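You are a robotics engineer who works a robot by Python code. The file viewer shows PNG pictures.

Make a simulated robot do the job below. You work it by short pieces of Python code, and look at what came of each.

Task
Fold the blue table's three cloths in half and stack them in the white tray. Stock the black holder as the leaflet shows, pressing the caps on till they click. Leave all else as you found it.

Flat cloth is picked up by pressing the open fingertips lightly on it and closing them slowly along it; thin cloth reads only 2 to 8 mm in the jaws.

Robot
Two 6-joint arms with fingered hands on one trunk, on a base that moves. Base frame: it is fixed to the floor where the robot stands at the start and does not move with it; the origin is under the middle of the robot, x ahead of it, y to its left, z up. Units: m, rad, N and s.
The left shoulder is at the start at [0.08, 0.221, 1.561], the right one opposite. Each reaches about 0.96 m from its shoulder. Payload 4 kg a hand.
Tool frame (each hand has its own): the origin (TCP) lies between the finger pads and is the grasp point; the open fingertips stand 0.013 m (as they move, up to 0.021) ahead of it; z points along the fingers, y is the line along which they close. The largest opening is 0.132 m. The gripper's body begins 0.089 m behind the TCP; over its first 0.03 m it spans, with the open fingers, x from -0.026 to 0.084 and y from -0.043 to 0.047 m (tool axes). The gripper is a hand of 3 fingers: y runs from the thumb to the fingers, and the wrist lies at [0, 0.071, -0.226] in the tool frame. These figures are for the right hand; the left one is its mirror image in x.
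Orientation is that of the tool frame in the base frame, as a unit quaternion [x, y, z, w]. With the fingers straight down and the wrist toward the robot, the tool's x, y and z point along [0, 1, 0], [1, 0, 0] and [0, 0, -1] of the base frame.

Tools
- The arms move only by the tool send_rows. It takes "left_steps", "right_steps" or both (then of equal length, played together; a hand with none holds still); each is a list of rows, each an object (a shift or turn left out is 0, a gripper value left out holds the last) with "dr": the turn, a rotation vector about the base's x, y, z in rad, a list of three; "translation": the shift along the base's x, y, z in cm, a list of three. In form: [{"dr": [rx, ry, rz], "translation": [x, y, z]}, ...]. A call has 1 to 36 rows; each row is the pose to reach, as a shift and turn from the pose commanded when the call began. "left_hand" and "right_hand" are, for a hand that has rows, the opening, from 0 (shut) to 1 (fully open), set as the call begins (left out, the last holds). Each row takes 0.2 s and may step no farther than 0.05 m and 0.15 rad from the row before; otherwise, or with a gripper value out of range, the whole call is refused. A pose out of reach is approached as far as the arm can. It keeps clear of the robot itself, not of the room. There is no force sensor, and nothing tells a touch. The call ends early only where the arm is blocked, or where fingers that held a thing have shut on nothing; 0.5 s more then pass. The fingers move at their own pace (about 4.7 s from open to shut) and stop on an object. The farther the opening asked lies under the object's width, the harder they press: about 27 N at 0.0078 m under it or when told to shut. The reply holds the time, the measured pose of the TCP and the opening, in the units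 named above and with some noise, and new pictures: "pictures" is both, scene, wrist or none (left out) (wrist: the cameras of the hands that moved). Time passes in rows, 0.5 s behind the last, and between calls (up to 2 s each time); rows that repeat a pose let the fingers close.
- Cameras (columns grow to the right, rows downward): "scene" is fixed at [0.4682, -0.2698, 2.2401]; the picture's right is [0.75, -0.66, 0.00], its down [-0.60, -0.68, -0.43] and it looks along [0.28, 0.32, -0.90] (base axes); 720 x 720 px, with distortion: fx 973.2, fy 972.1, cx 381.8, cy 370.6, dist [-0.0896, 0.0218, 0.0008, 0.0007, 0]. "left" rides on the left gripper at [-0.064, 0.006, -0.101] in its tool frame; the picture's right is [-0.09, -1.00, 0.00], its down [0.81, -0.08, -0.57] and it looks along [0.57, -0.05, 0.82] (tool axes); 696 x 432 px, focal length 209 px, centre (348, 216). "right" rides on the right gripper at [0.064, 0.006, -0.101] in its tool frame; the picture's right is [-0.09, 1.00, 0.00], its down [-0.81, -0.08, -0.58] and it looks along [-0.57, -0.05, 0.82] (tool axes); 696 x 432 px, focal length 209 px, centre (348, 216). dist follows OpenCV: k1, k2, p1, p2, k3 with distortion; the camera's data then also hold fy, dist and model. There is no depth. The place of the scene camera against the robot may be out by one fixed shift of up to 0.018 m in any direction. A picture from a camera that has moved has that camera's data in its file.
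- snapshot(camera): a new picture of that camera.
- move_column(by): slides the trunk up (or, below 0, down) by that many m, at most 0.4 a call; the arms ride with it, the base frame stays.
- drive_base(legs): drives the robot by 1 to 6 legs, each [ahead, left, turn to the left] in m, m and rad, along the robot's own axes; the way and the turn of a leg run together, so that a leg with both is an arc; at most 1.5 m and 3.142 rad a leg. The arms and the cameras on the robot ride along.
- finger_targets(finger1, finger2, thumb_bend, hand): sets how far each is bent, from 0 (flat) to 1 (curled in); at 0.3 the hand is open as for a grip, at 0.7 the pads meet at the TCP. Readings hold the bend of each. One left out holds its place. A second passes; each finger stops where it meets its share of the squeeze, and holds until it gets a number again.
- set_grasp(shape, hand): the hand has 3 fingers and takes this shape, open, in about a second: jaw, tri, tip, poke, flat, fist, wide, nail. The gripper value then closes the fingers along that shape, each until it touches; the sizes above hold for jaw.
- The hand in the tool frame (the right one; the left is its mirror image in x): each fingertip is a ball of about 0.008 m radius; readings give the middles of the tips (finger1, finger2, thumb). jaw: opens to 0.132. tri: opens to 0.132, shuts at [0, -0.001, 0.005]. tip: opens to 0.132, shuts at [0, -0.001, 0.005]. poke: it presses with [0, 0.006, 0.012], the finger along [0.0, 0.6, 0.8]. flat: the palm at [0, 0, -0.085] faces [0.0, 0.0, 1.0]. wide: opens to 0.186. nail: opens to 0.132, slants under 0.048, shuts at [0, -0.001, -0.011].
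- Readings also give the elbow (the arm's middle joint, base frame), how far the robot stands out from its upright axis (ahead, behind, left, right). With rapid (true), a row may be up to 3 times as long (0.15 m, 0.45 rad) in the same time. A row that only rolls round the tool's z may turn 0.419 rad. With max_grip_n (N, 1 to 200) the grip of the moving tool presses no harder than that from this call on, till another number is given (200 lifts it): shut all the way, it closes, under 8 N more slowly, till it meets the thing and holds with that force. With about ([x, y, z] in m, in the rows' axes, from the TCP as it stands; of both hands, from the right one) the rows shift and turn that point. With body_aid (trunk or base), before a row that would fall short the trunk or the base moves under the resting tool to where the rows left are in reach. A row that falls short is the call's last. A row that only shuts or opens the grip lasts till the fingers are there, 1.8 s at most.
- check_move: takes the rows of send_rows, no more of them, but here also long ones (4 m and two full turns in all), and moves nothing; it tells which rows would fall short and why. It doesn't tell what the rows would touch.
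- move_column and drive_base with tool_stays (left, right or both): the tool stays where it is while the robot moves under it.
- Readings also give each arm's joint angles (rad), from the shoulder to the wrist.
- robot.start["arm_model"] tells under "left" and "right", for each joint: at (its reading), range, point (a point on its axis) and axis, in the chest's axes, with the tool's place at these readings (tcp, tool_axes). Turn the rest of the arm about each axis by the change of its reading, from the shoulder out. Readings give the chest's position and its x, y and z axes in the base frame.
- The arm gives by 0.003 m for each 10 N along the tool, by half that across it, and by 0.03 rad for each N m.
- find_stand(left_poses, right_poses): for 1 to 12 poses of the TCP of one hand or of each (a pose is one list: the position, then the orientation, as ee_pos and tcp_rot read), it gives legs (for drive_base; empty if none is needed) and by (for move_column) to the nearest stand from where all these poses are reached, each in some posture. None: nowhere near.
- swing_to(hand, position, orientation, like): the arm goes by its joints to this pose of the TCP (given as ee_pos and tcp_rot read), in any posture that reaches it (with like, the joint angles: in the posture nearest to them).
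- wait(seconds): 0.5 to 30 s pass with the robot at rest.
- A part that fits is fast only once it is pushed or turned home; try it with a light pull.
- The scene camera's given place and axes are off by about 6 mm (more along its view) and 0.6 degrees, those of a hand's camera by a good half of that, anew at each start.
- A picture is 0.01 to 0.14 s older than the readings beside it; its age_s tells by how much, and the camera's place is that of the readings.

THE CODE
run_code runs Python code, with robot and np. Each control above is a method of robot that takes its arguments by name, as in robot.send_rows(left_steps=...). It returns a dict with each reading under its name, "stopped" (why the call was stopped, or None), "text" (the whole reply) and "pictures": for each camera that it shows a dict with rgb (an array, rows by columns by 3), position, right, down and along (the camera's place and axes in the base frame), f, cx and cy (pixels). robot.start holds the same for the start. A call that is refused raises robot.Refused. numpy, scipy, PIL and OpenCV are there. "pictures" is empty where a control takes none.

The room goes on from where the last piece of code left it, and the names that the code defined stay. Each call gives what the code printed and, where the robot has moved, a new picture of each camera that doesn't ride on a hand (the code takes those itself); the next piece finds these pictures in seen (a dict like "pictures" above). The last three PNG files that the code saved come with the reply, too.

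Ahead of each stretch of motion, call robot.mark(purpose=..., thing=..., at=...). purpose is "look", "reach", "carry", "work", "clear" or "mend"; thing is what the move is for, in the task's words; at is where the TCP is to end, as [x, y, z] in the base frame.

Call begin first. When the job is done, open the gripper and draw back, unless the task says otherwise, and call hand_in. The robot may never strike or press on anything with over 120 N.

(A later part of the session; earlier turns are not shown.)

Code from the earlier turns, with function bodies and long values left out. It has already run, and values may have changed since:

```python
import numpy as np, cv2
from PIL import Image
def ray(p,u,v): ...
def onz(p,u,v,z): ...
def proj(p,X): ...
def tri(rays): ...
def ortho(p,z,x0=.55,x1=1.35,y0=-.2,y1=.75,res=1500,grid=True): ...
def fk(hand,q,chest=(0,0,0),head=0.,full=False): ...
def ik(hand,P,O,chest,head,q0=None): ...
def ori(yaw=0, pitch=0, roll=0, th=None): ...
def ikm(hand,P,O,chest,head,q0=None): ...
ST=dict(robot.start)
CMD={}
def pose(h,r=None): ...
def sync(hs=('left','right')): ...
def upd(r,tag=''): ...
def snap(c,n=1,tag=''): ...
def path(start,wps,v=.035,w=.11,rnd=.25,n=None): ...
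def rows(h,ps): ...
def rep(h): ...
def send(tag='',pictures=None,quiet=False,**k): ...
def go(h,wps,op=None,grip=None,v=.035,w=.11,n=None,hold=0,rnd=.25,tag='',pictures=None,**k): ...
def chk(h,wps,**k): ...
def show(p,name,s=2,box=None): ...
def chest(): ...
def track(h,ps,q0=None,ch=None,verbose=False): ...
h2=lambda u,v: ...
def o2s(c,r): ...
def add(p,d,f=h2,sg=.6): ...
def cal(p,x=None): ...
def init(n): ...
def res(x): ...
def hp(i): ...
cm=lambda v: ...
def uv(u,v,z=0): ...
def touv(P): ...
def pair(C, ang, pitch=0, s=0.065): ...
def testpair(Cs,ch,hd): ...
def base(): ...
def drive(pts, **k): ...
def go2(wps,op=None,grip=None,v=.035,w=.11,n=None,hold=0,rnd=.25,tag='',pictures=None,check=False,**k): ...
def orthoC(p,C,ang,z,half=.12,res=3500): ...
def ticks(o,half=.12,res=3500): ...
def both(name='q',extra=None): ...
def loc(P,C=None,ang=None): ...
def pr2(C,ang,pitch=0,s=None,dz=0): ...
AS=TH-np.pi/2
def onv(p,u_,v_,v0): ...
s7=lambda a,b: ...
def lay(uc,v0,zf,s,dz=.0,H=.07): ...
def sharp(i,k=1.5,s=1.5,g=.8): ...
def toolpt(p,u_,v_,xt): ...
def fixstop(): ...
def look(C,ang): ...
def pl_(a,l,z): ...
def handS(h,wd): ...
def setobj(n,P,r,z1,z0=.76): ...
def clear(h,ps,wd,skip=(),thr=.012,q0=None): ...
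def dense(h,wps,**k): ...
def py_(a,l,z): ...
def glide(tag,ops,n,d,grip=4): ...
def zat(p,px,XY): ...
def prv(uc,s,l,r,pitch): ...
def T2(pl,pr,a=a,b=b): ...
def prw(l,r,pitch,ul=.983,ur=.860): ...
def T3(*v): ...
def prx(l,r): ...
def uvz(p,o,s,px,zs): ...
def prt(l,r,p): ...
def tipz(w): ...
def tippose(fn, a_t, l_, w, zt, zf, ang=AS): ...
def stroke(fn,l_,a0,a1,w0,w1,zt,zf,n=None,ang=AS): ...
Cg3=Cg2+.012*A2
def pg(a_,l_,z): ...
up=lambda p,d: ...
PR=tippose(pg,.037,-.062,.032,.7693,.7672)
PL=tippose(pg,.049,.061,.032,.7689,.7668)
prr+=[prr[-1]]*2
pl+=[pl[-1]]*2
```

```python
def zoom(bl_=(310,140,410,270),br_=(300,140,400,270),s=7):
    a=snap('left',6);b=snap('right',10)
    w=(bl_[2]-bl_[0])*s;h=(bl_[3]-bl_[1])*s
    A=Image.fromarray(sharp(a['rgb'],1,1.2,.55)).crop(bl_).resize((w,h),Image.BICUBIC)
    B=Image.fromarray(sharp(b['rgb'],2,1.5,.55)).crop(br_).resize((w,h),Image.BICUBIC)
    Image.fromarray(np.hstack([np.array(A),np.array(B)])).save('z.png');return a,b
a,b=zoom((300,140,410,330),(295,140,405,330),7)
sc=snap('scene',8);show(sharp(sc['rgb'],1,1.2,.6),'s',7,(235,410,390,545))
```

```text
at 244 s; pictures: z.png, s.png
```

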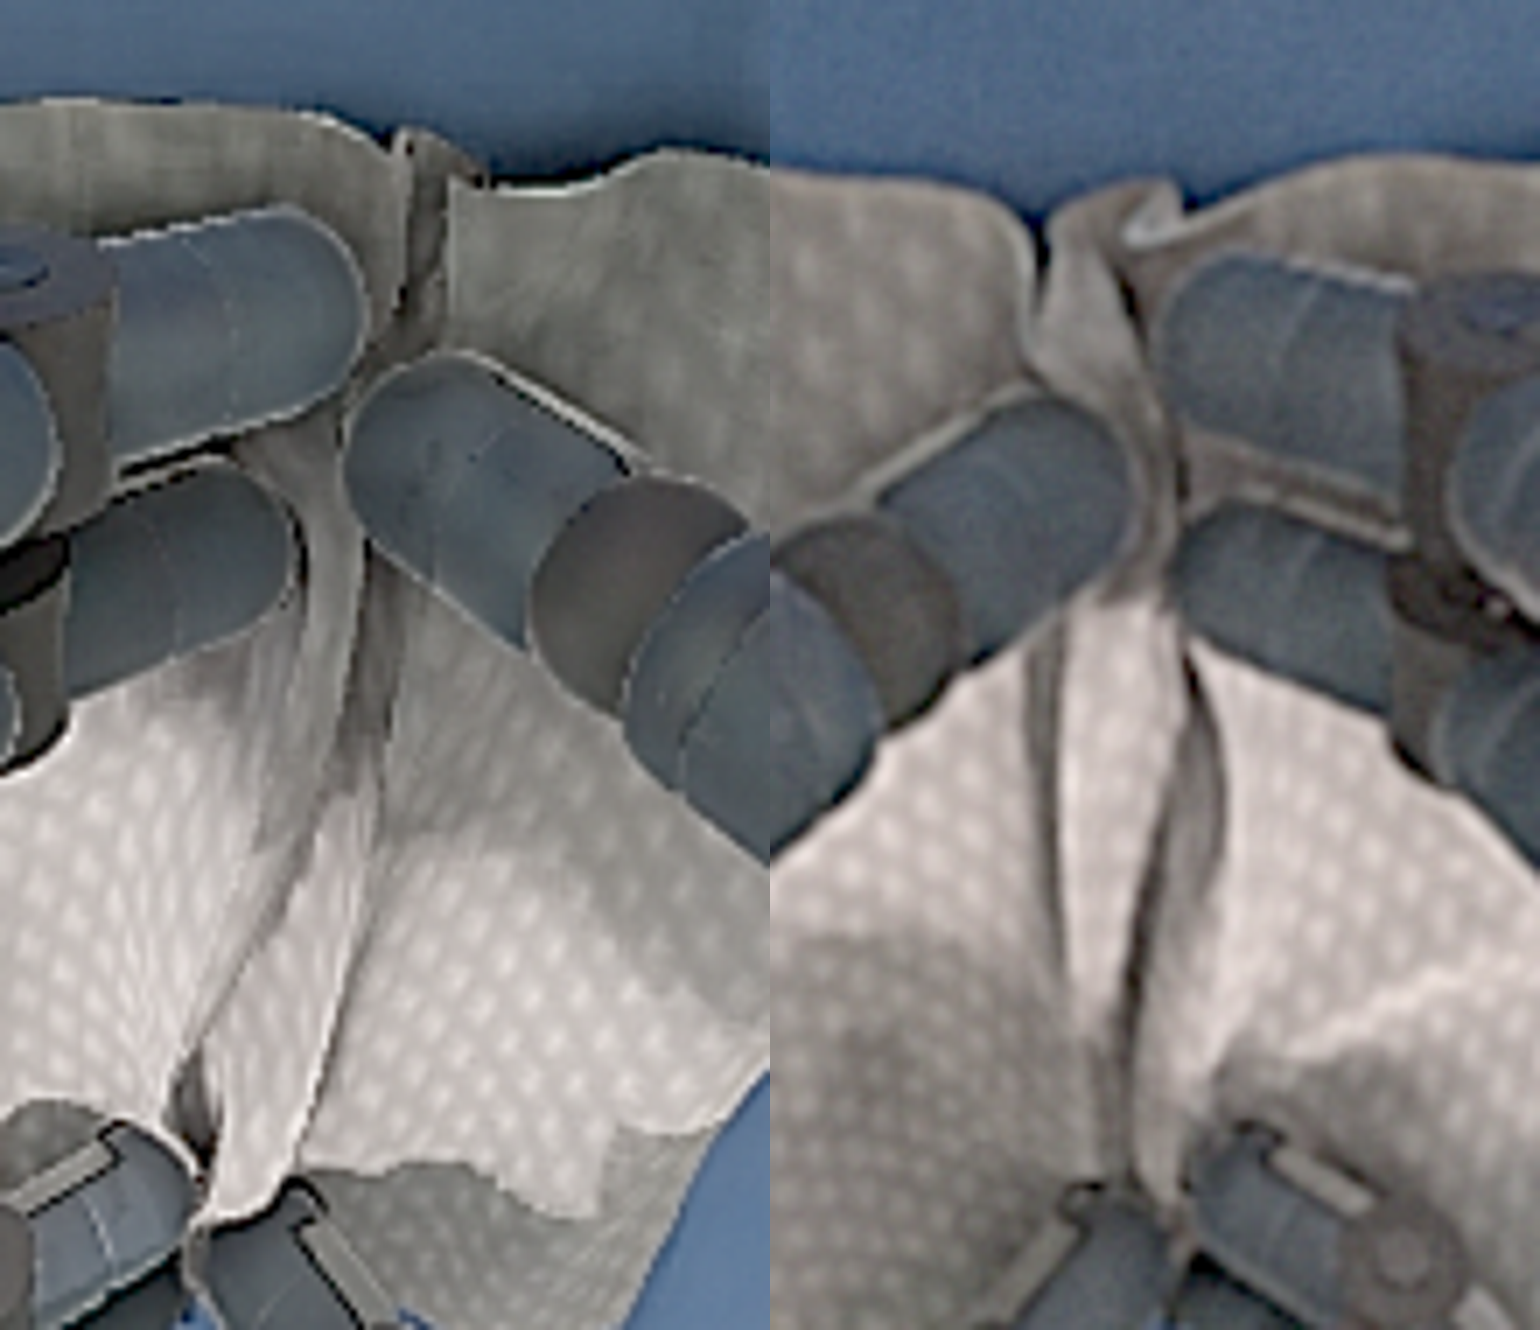

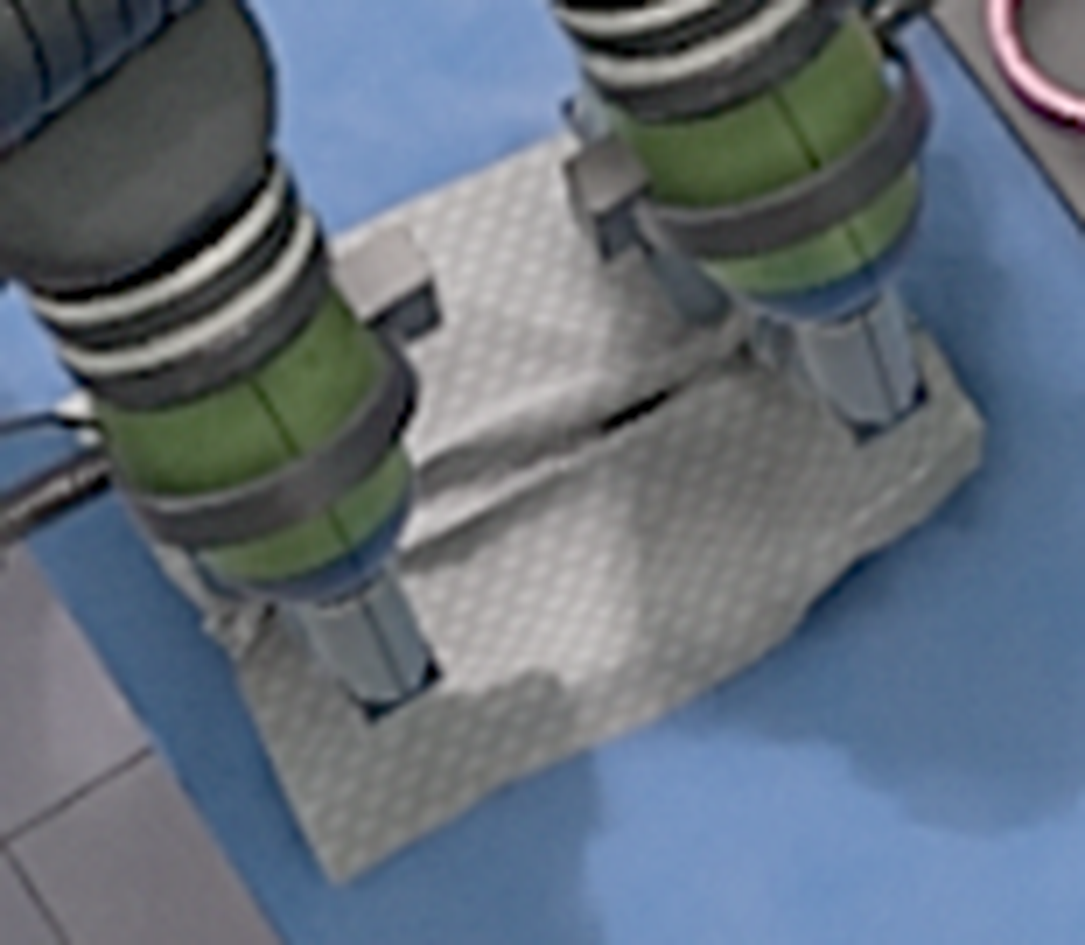

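```python
robot.mark(purpose='mend',thing='grey cloth',at=[float(x) for x in pg(.008,.061,.772)])
prr=stroke(pg,-.062,.030,.028,.006,.042,.7693,.7670,n=7);pl=stroke(pg,.061,.037,.035,.006,.042,.7689,.7666,n=7)
prr+=[prr[-1]]*2;pl+=[pl[-1]]*2
send('gb19',left=pl,right=prr,right_hand=.042/.132,left_hand=.042/.132,max_grip_n=200);fixstop();print(ST['right_fingertips'],ST['left_fingertips'])
a,b=look(Cg3,AS)
```

```text
left t=246.2 P [0.7813 0.1912 0.7749] err mm [-1.3 -1.8  2.7] rot [ 0.004  0.001 -0.001] w 0.0428 q [-0.4   0.59  0.85 -0.37 -0.8  -2.57] stop None
right t=246.2 P [0.6616 0.2129 0.7737] err mm [ 0.2 -2.2  1.1] rot [ 0.006 -0.002  0.005] w 0.0196 q [-0.18  0.43  1.11 -0.16 -0.84 -2.9 ] stop None
[[0.012, 0.0139, 0.0035], [-0.0119, 0.0123, 0.0041], [0.0003, -0.0168, 0.003]] [[-0.0116, 0.0296, 0.0053], [0.0128, 0.0296, 0.0045], [-0.0004, -0.0296, 0.0034]]
left [0.0074 0.0599] 0.7749 0.0428 [ 0.0296  0.0296 -0.0296]
right [ 0.0005 -0.0615] 0.7737 0.0196 [ 0.0139  0.0123 -0.0168]
at 246 s; pictures: scene, q.png, cmp2.png
```

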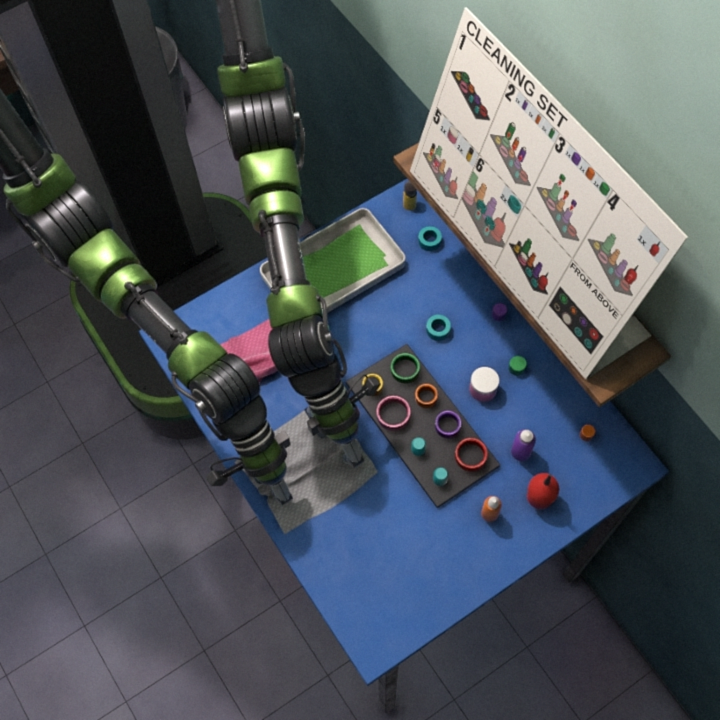

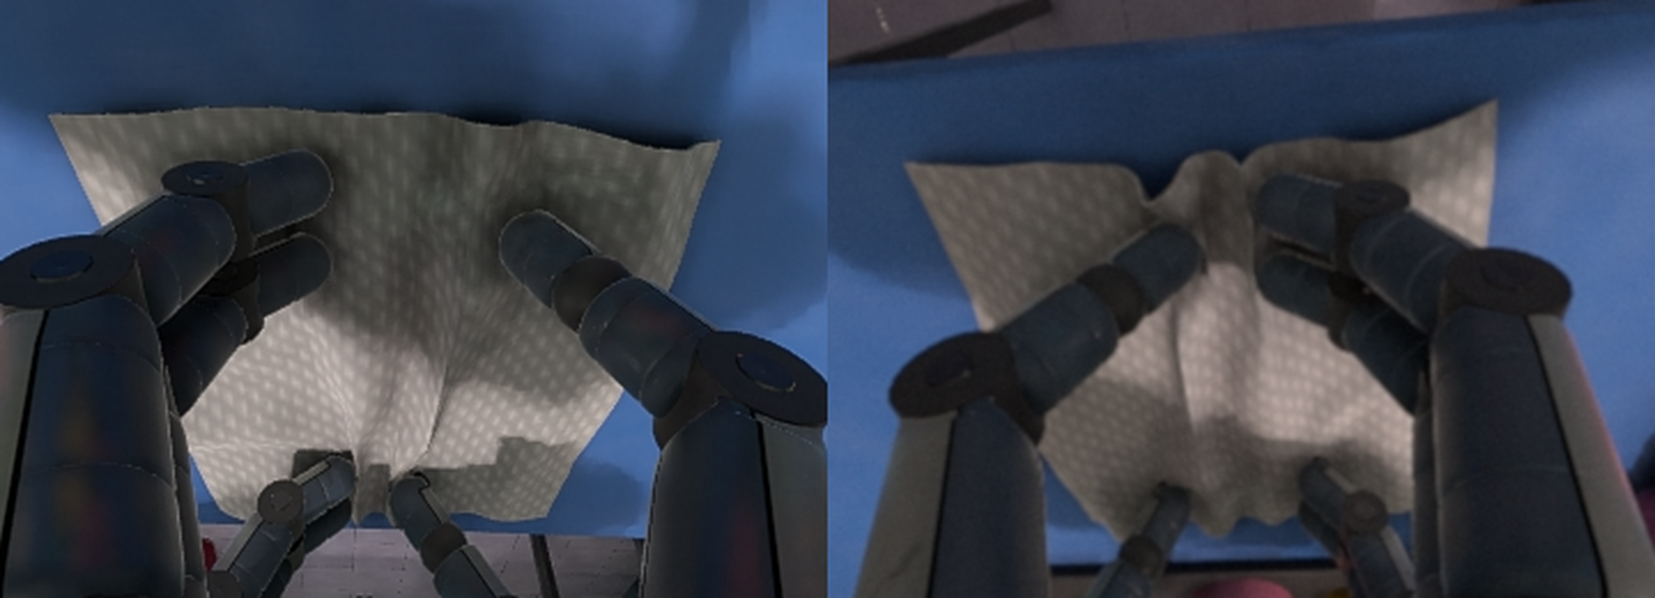

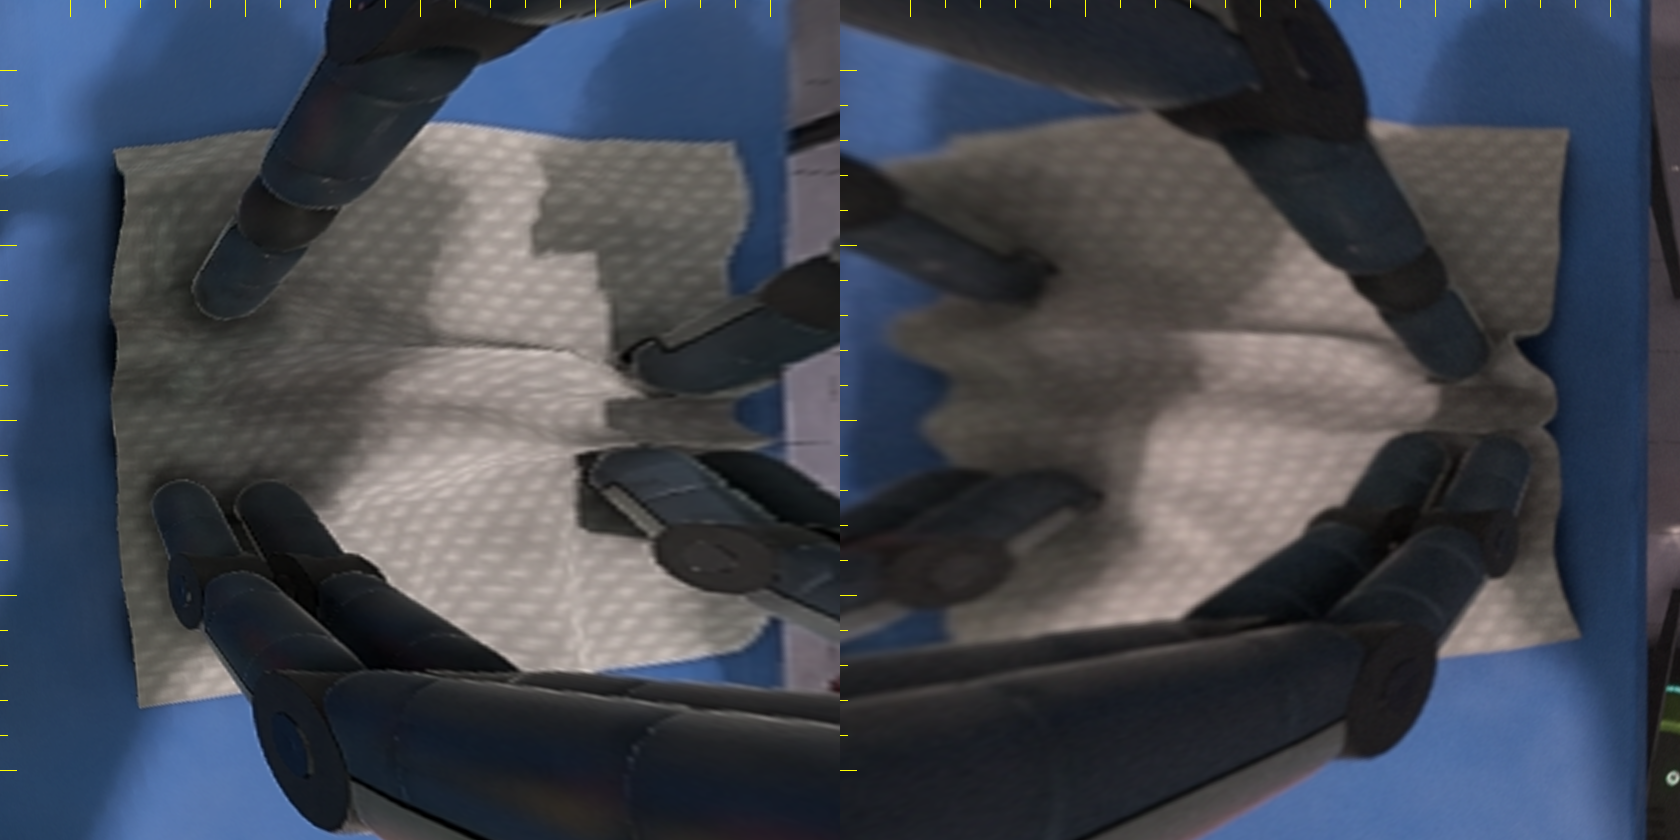

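```python
a,b=look(Cg3,AS)
```

```text
left [0.0074 0.0599] 0.7749 0.0428 [ 0.0296  0.0296 -0.0296]
right [ 0.0005 -0.0615] 0.7737 0.0196 [ 0.0139  0.0123 -0.0168]
at 246 s; pictures: q.png, cmp2.png
```

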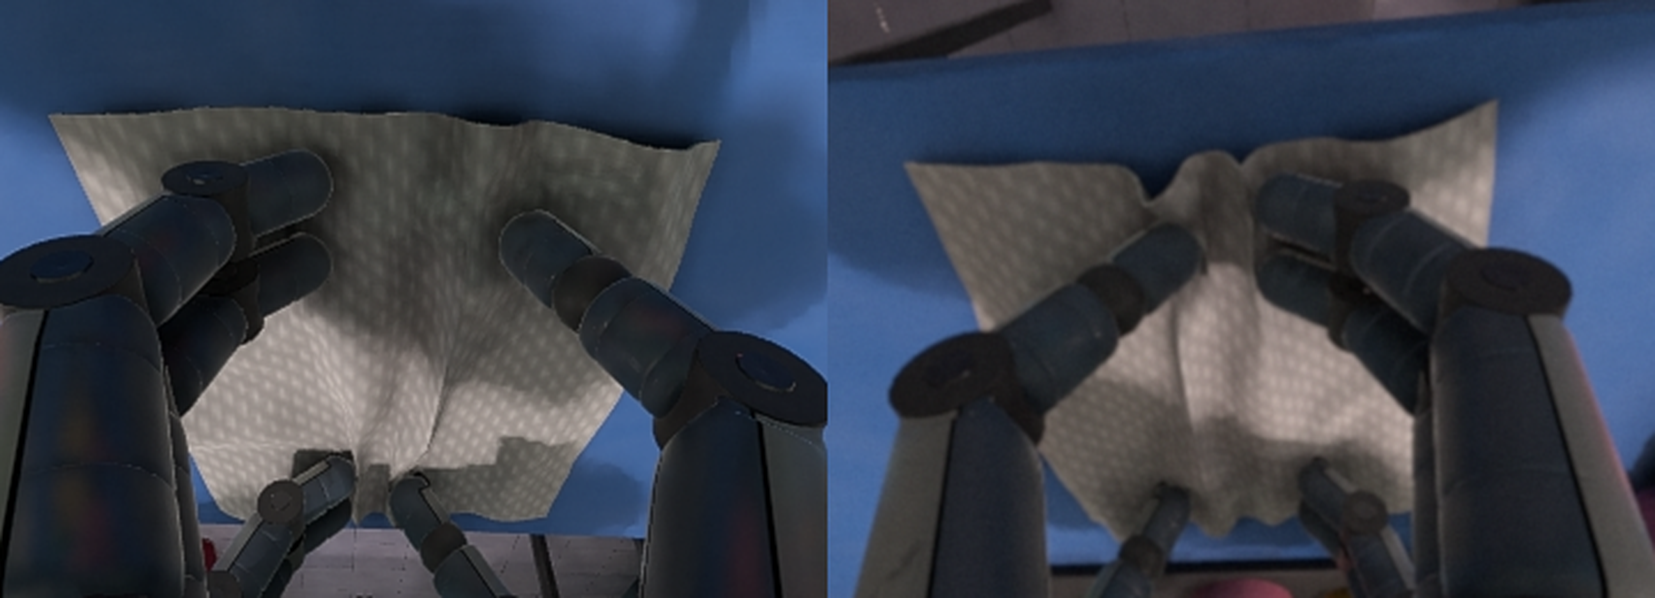

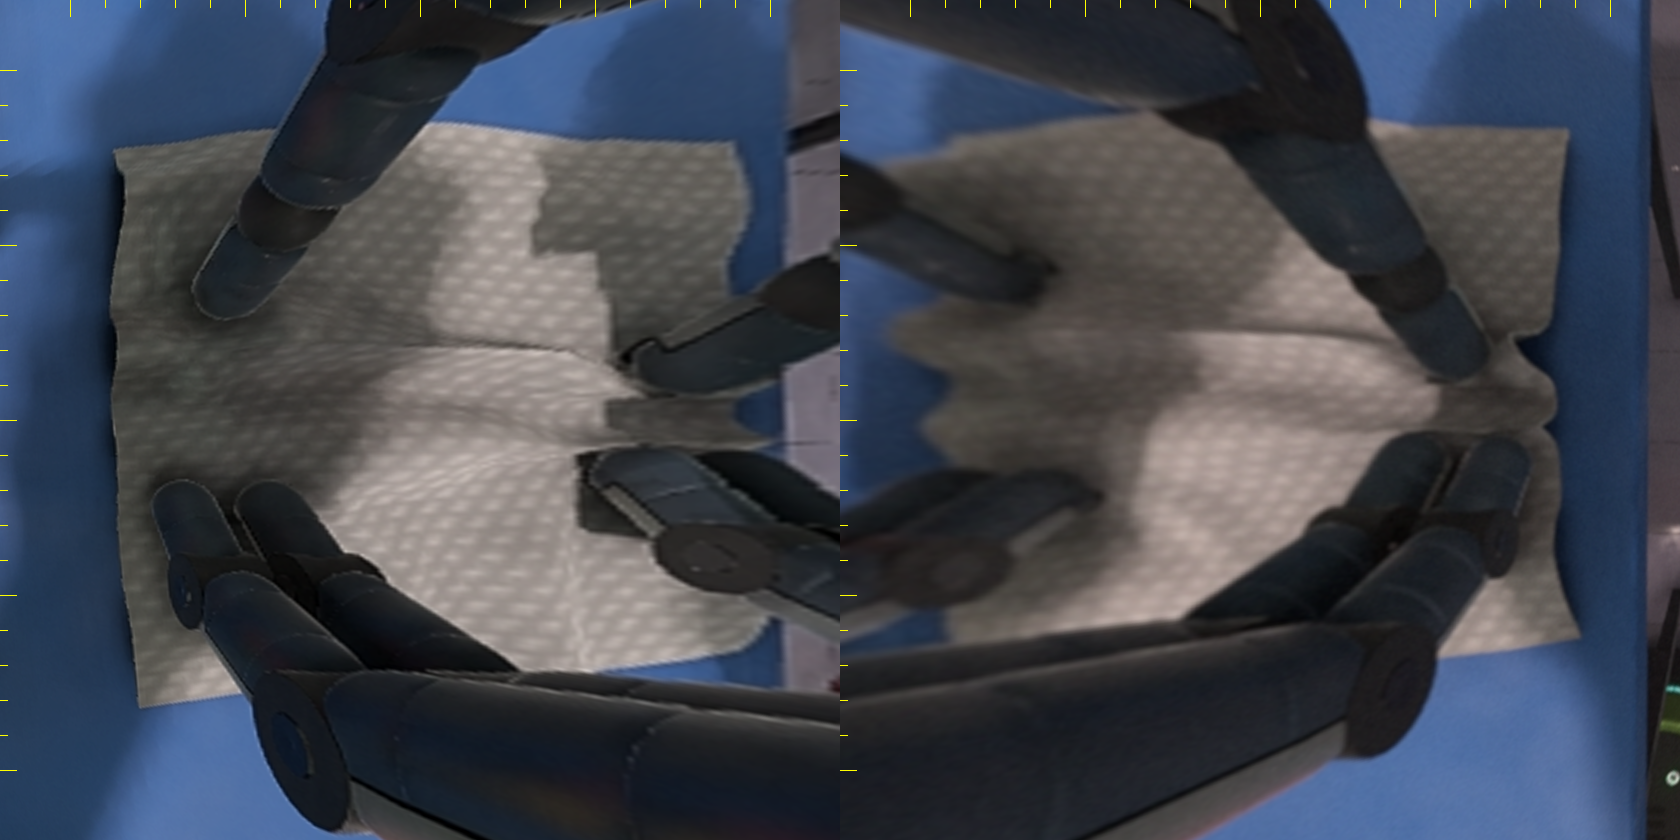

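```python
def tipsW(h):
    P,O=pose(h);return [P+O@np.array(t) for t in ST[h+'_fingertips']]
for h in('left','right'):
    P,O=pose(h)
    print(h,'tcp',loc(P,Cg3,AS),P[2].round(4),'cmd',loc(CMD[h][0],Cg3,AS),CMD[h][0][2].round(4),'z-axis',O[:,2].round(3), CMD[h][1][:,2].round(3))
    for T in tipsW(h): print('   ',loc(T,Cg3,AS),T[2].round(4))
print([ (w,np.round(tipz(w),4)) for w in (0,.005,.01,.018,.03,.045,.06)])
print(ST.keys())
s=snap('scene');show(s,'s',1.5)
```

```text
left tcp [0.0074 0.0599] 0.7749 cmd [0.0054 0.061 ] 0.7722 z-axis [-0.003 -0.016 -1.   ] [-0.002 -0.02  -1.   ]
    [-0.0221  0.0716] 0.7691
    [-0.0222  0.0472] 0.7699
    [0.037  0.0603] 0.772
right tcp [ 0.0005 -0.0615] 0.7737 cmd [-0.0016 -0.062 ] 0.7726 z-axis [-0.001 -0.014 -1.   ] [-0.002 -0.02  -1.   ]
    [-0.0133 -0.0736] 0.77
    [-0.0118 -0.0497] 0.7694
    [ 0.0174 -0.0617] 0.7709
[(0, array([0.0035, 0.0015])), (0.005, array([0.0037, 0.0018])), (0.01, array([0.0039, 0.0021])), (0.018, array([0.0042, 0.0026])), (0.03, array([0.0046, 0.0032])), (0.045, array([0.005 , 0.0039])), (0.06, array([0.005 , 0.0042]))]
dict_keys(['stopped', 'text', 'clock', 'left_ee_pos', 'left_tcp_rot', 'left_width', 'left_shape', 'left_bend', 'left_fingertips', 'left_joint angles', 'left_elbow', 'right_ee_pos', 'right_tcp_rot', 'right_width', 'right_shape', 'right_bend', 'right_fingertips', 'right_joint angles', 'right_elbow', 'trunk travel left (down, up)', 'robot x, y, heading', 'stands out', 'chest position', 'chest axes', 'pictures', 'arm_model', "left joints allow a turn about the tool's z of", "right joints allow a turn about the tool's z of", 'stopped in row 1 (left hand)', 'stopped in row 1 (right hand)', 'cut short', 'stopped in row 4 (left hand)', 'stopped in row 4 (right hand)'])
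at 246 s; pictures: s.png
```

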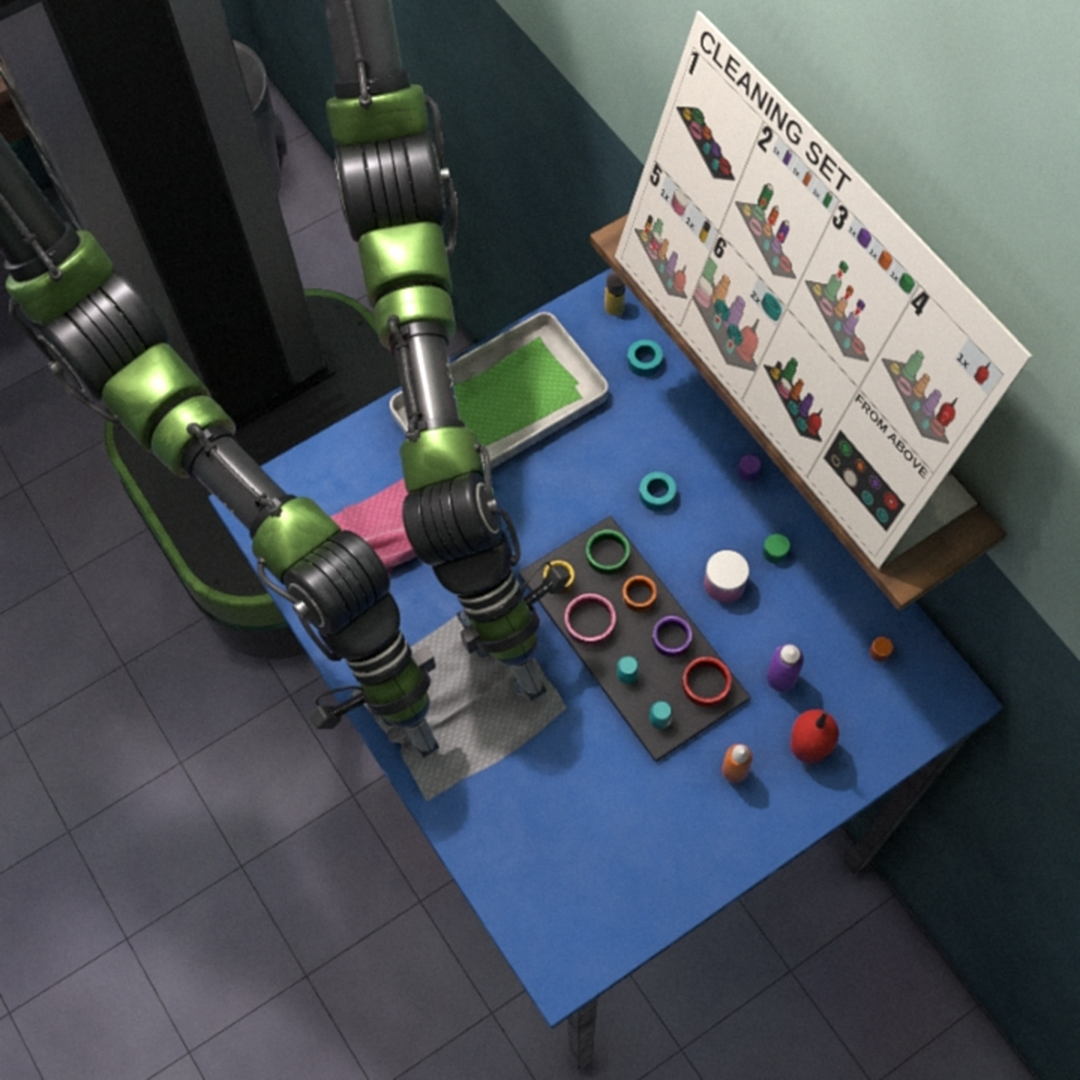

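```python
robot.mark(purpose='mend',thing='grey cloth',at=[float(x) for x in CMD['right'][0]])
L=[up(CMD['left'],.0010*min(1,(i+1)/3)) for i in range(7)]
R=[up(CMD['right'],.0009*min(1,(i+1)/2)) for i in range(7)]
r=send('spread more',left=L,right=R,left_hand=.058/.132,right_hand=.054/.132,max_grip_n=200)
fixstop()
a,b=look(Cg3,AS)
```

```text
left t=249.5 P [0.7816 0.1934 0.775 ] err mm [-1.   0.4  1.8] rot [ 0.01  -0.002  0.001] w 0.0576 q [-0.4   0.59  0.85 -0.36 -0.81 -2.57] stop None
right t=249.5 P [0.6616 0.2131 0.7754] err mm [ 0.2 -2.   1.9] rot [ 0.012 -0.002  0.005] w 0.0564 q [-0.18  0.44  1.11 -0.15 -0.85 -2.91] stop None
left [0.0052 0.06  ] 0.775 0.0576 [ 0.0379  0.0372 -0.0378]
right [ 0.0003 -0.0615] 0.7754 0.0564 [ 0.0384  0.0372 -0.0362]
at 249 s; pictures: scene, q.png, cmp2.png
```

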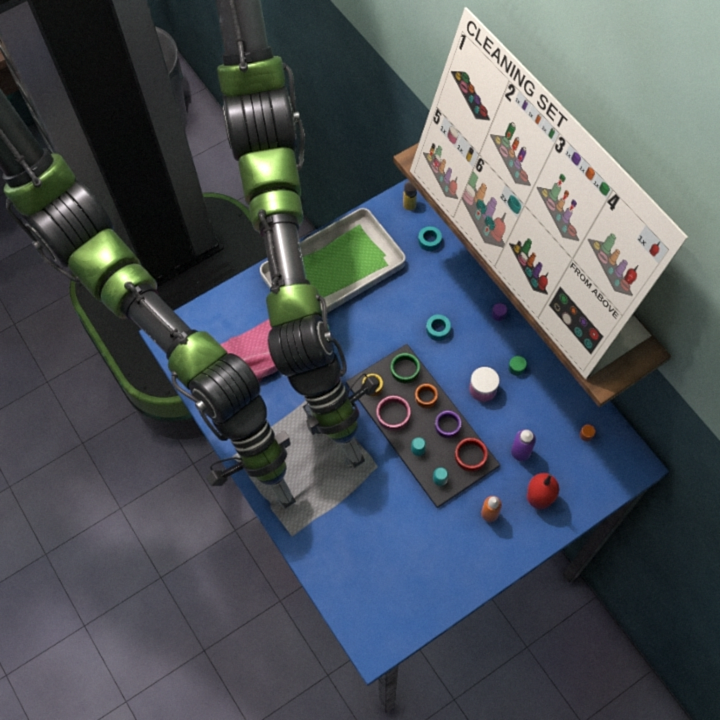

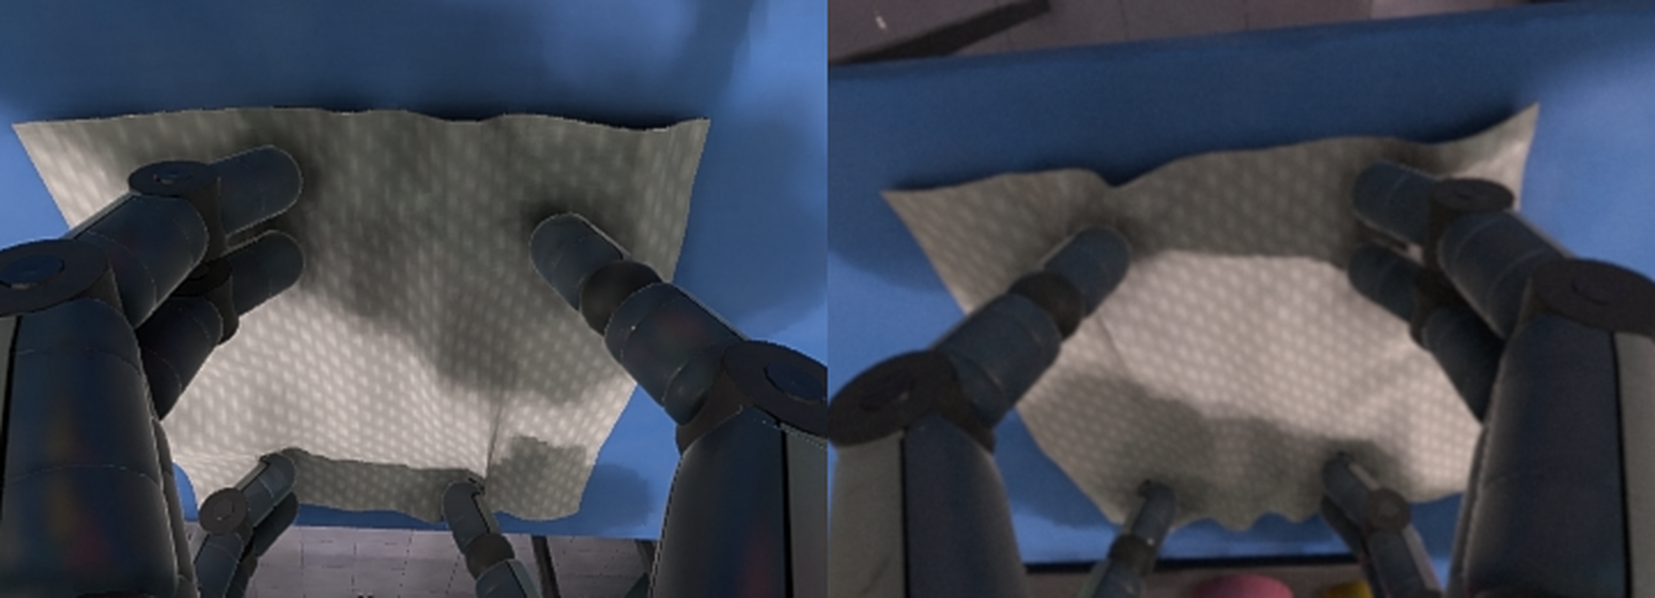

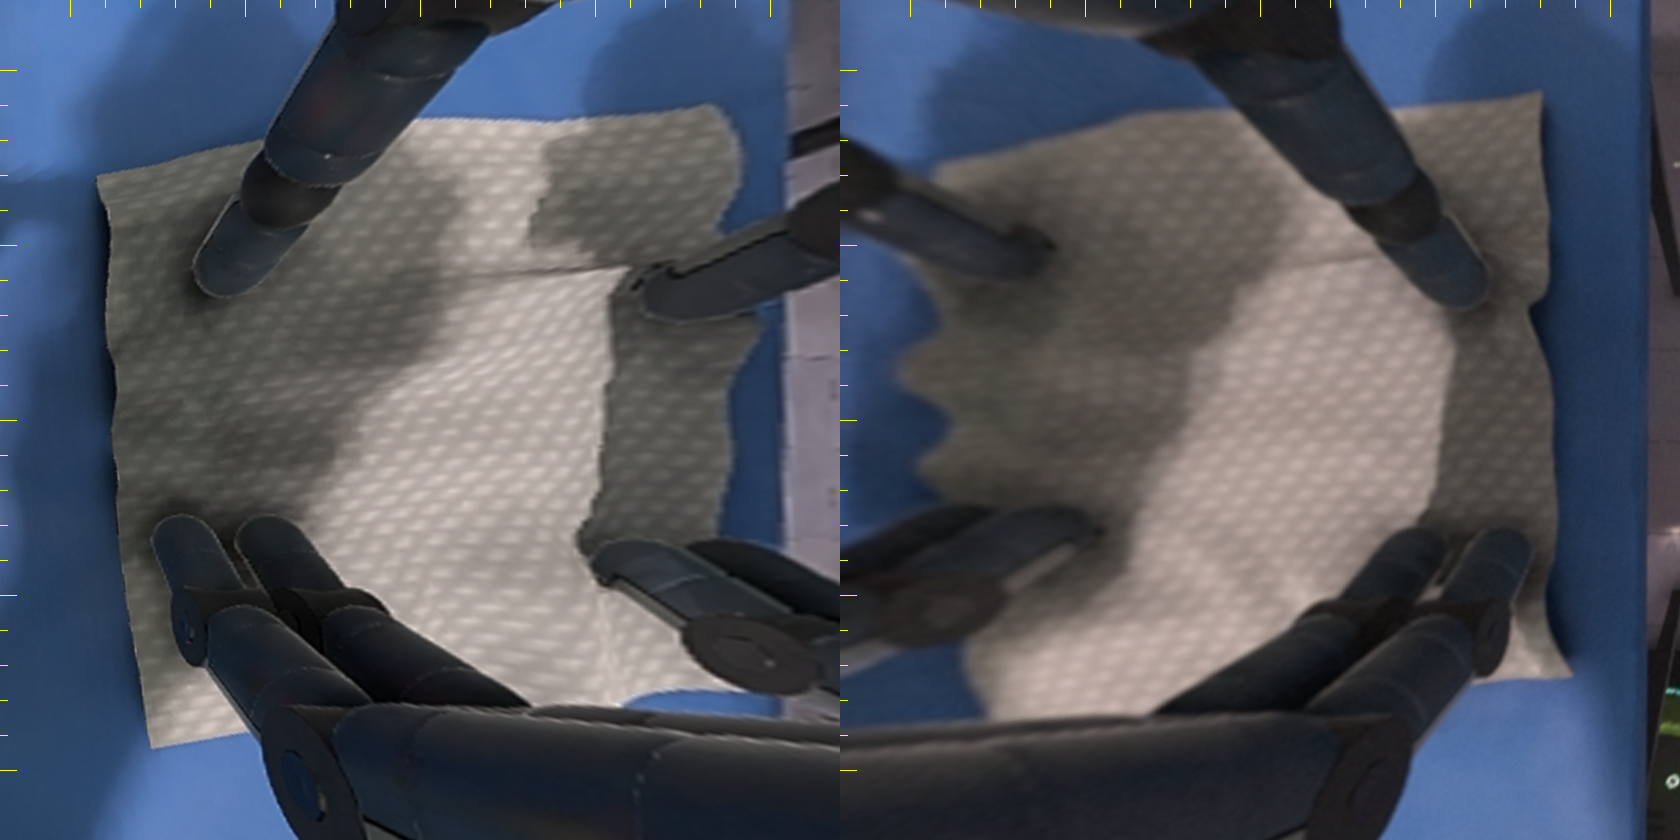

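```python
robot.mark(purpose='reach',thing='grey cloth',at=[float(x) for x in CMD['right'][0]+np.array([0,0,.022])])
r=go2([{'left':up(CMD['left'],.022),'right':up(CMD['right'],.022)}],n=3,tag='lift off')
fixstop()
a,b=look(Cg3,AS)
sc=snap('scene',4);show(sc,'s',5,(220,380,400,550))
```

```text
left t=250.7 P [0.7819 0.1927 0.7952] err mm [-0.7 -0.3  0. ] rot [ 0.007 -0.004 -0.001] w 0.0572 q [-0.4   0.57  0.95 -0.34 -0.88 -2.61] stop None
right t=250.7 P [0.6614 0.2131 0.794 ] err mm [ 0.  -2.  -1.5] rot [ 0.01  -0.002  0.003] w 0.0544 q [-0.18  0.42  1.18 -0.15 -0.91 -2.92] stop None
left [0.0058 0.0604] 0.7952 0.0572 [ 0.0379  0.0372 -0.0378]
right [ 0.0004 -0.0617] 0.794 0.0544 [ 0.0362  0.0354 -0.0362]
at 251 s; pictures: scene, q.png, cmp2.png, s.png
```

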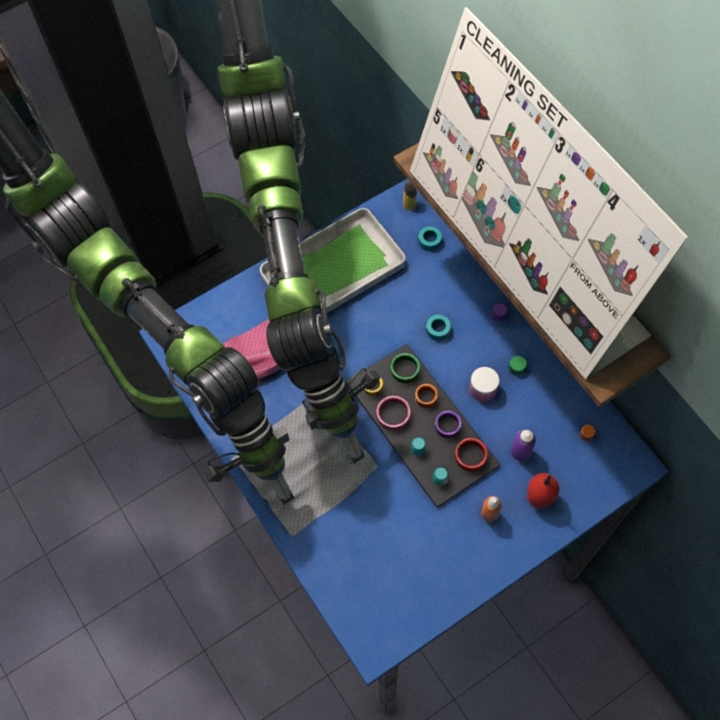

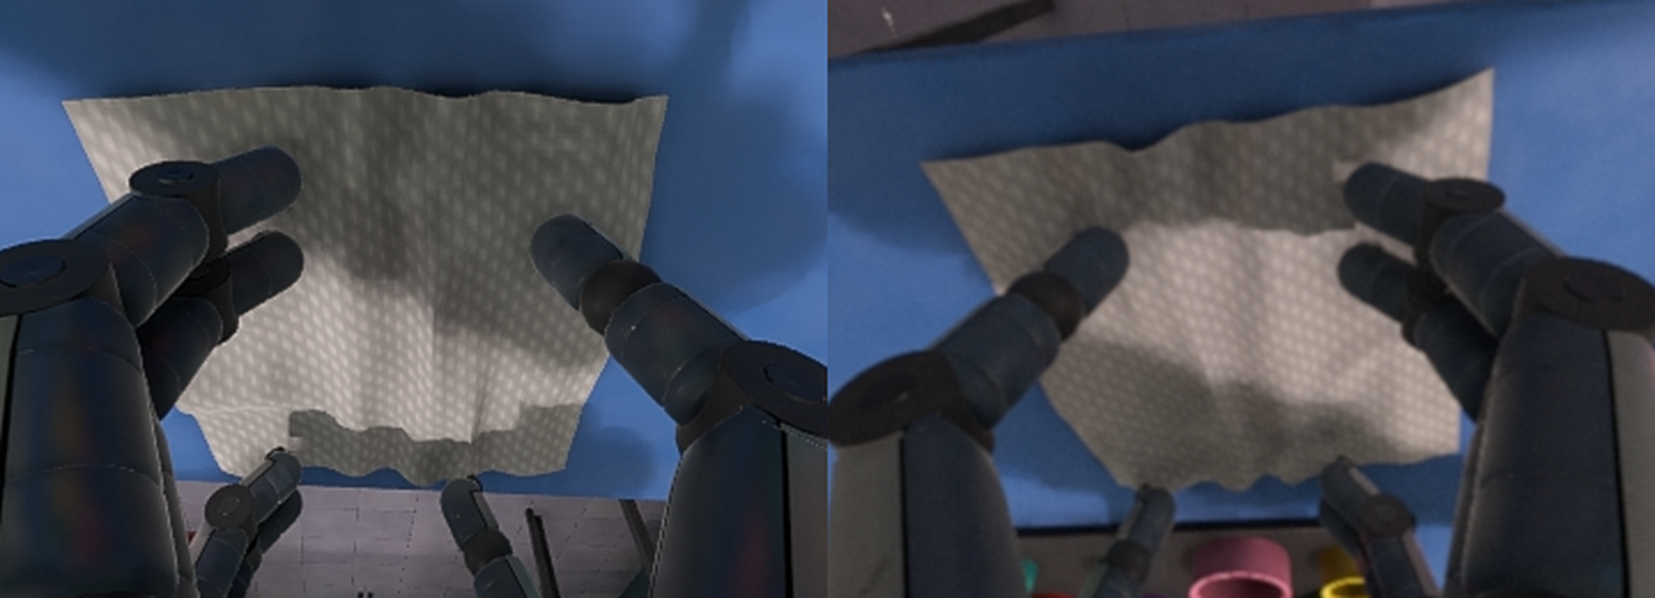

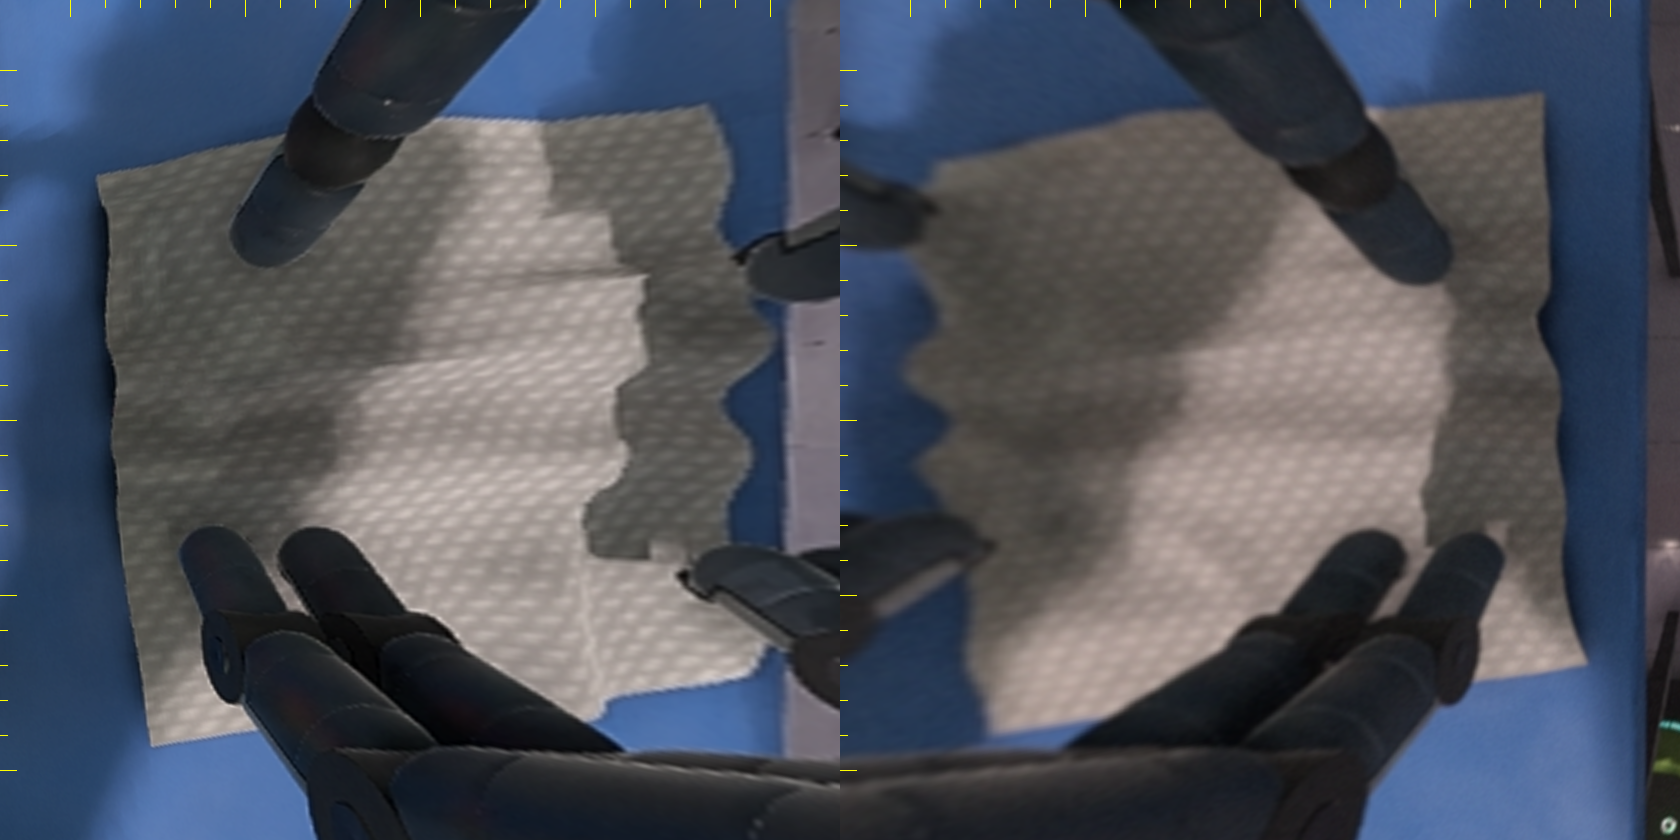

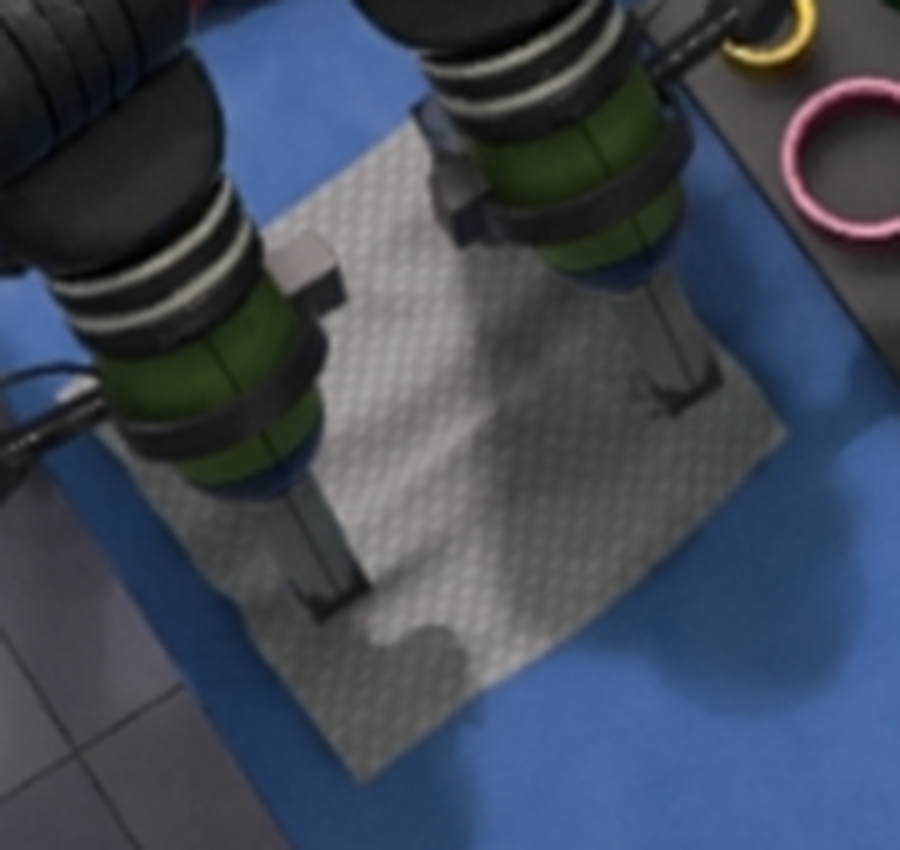

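```python
a=snap('left',8);b=snap('right',16)
ang=AS+np.radians(7.6)
Cm=pg(0,-.001,.763)
def enh(im,s1=1.5,s2=25):
    g=im.astype(np.float32).mean(2);lo=cv2.GaussianBlur(g,(0,0),s2);hi=cv2.GaussianBlur(g,(0,0),s1)
    return np.clip(128+ (hi/lo-1)*700,0,255).astype(np.uint8)
A=orthoC(cal(a),Cm,ang,.763,half=.1,res=5000);B=orthoC(cal(b),Cm,ang,.763,half=.1,res=5000)
Image.fromarray(np.hstack([enh(A)[:,:500],enh(B)[:,500:]])).resize((1400,1400),Image.BICUBIC).save('w.png')
```

```text
at 251 s; pictures: w.png
```

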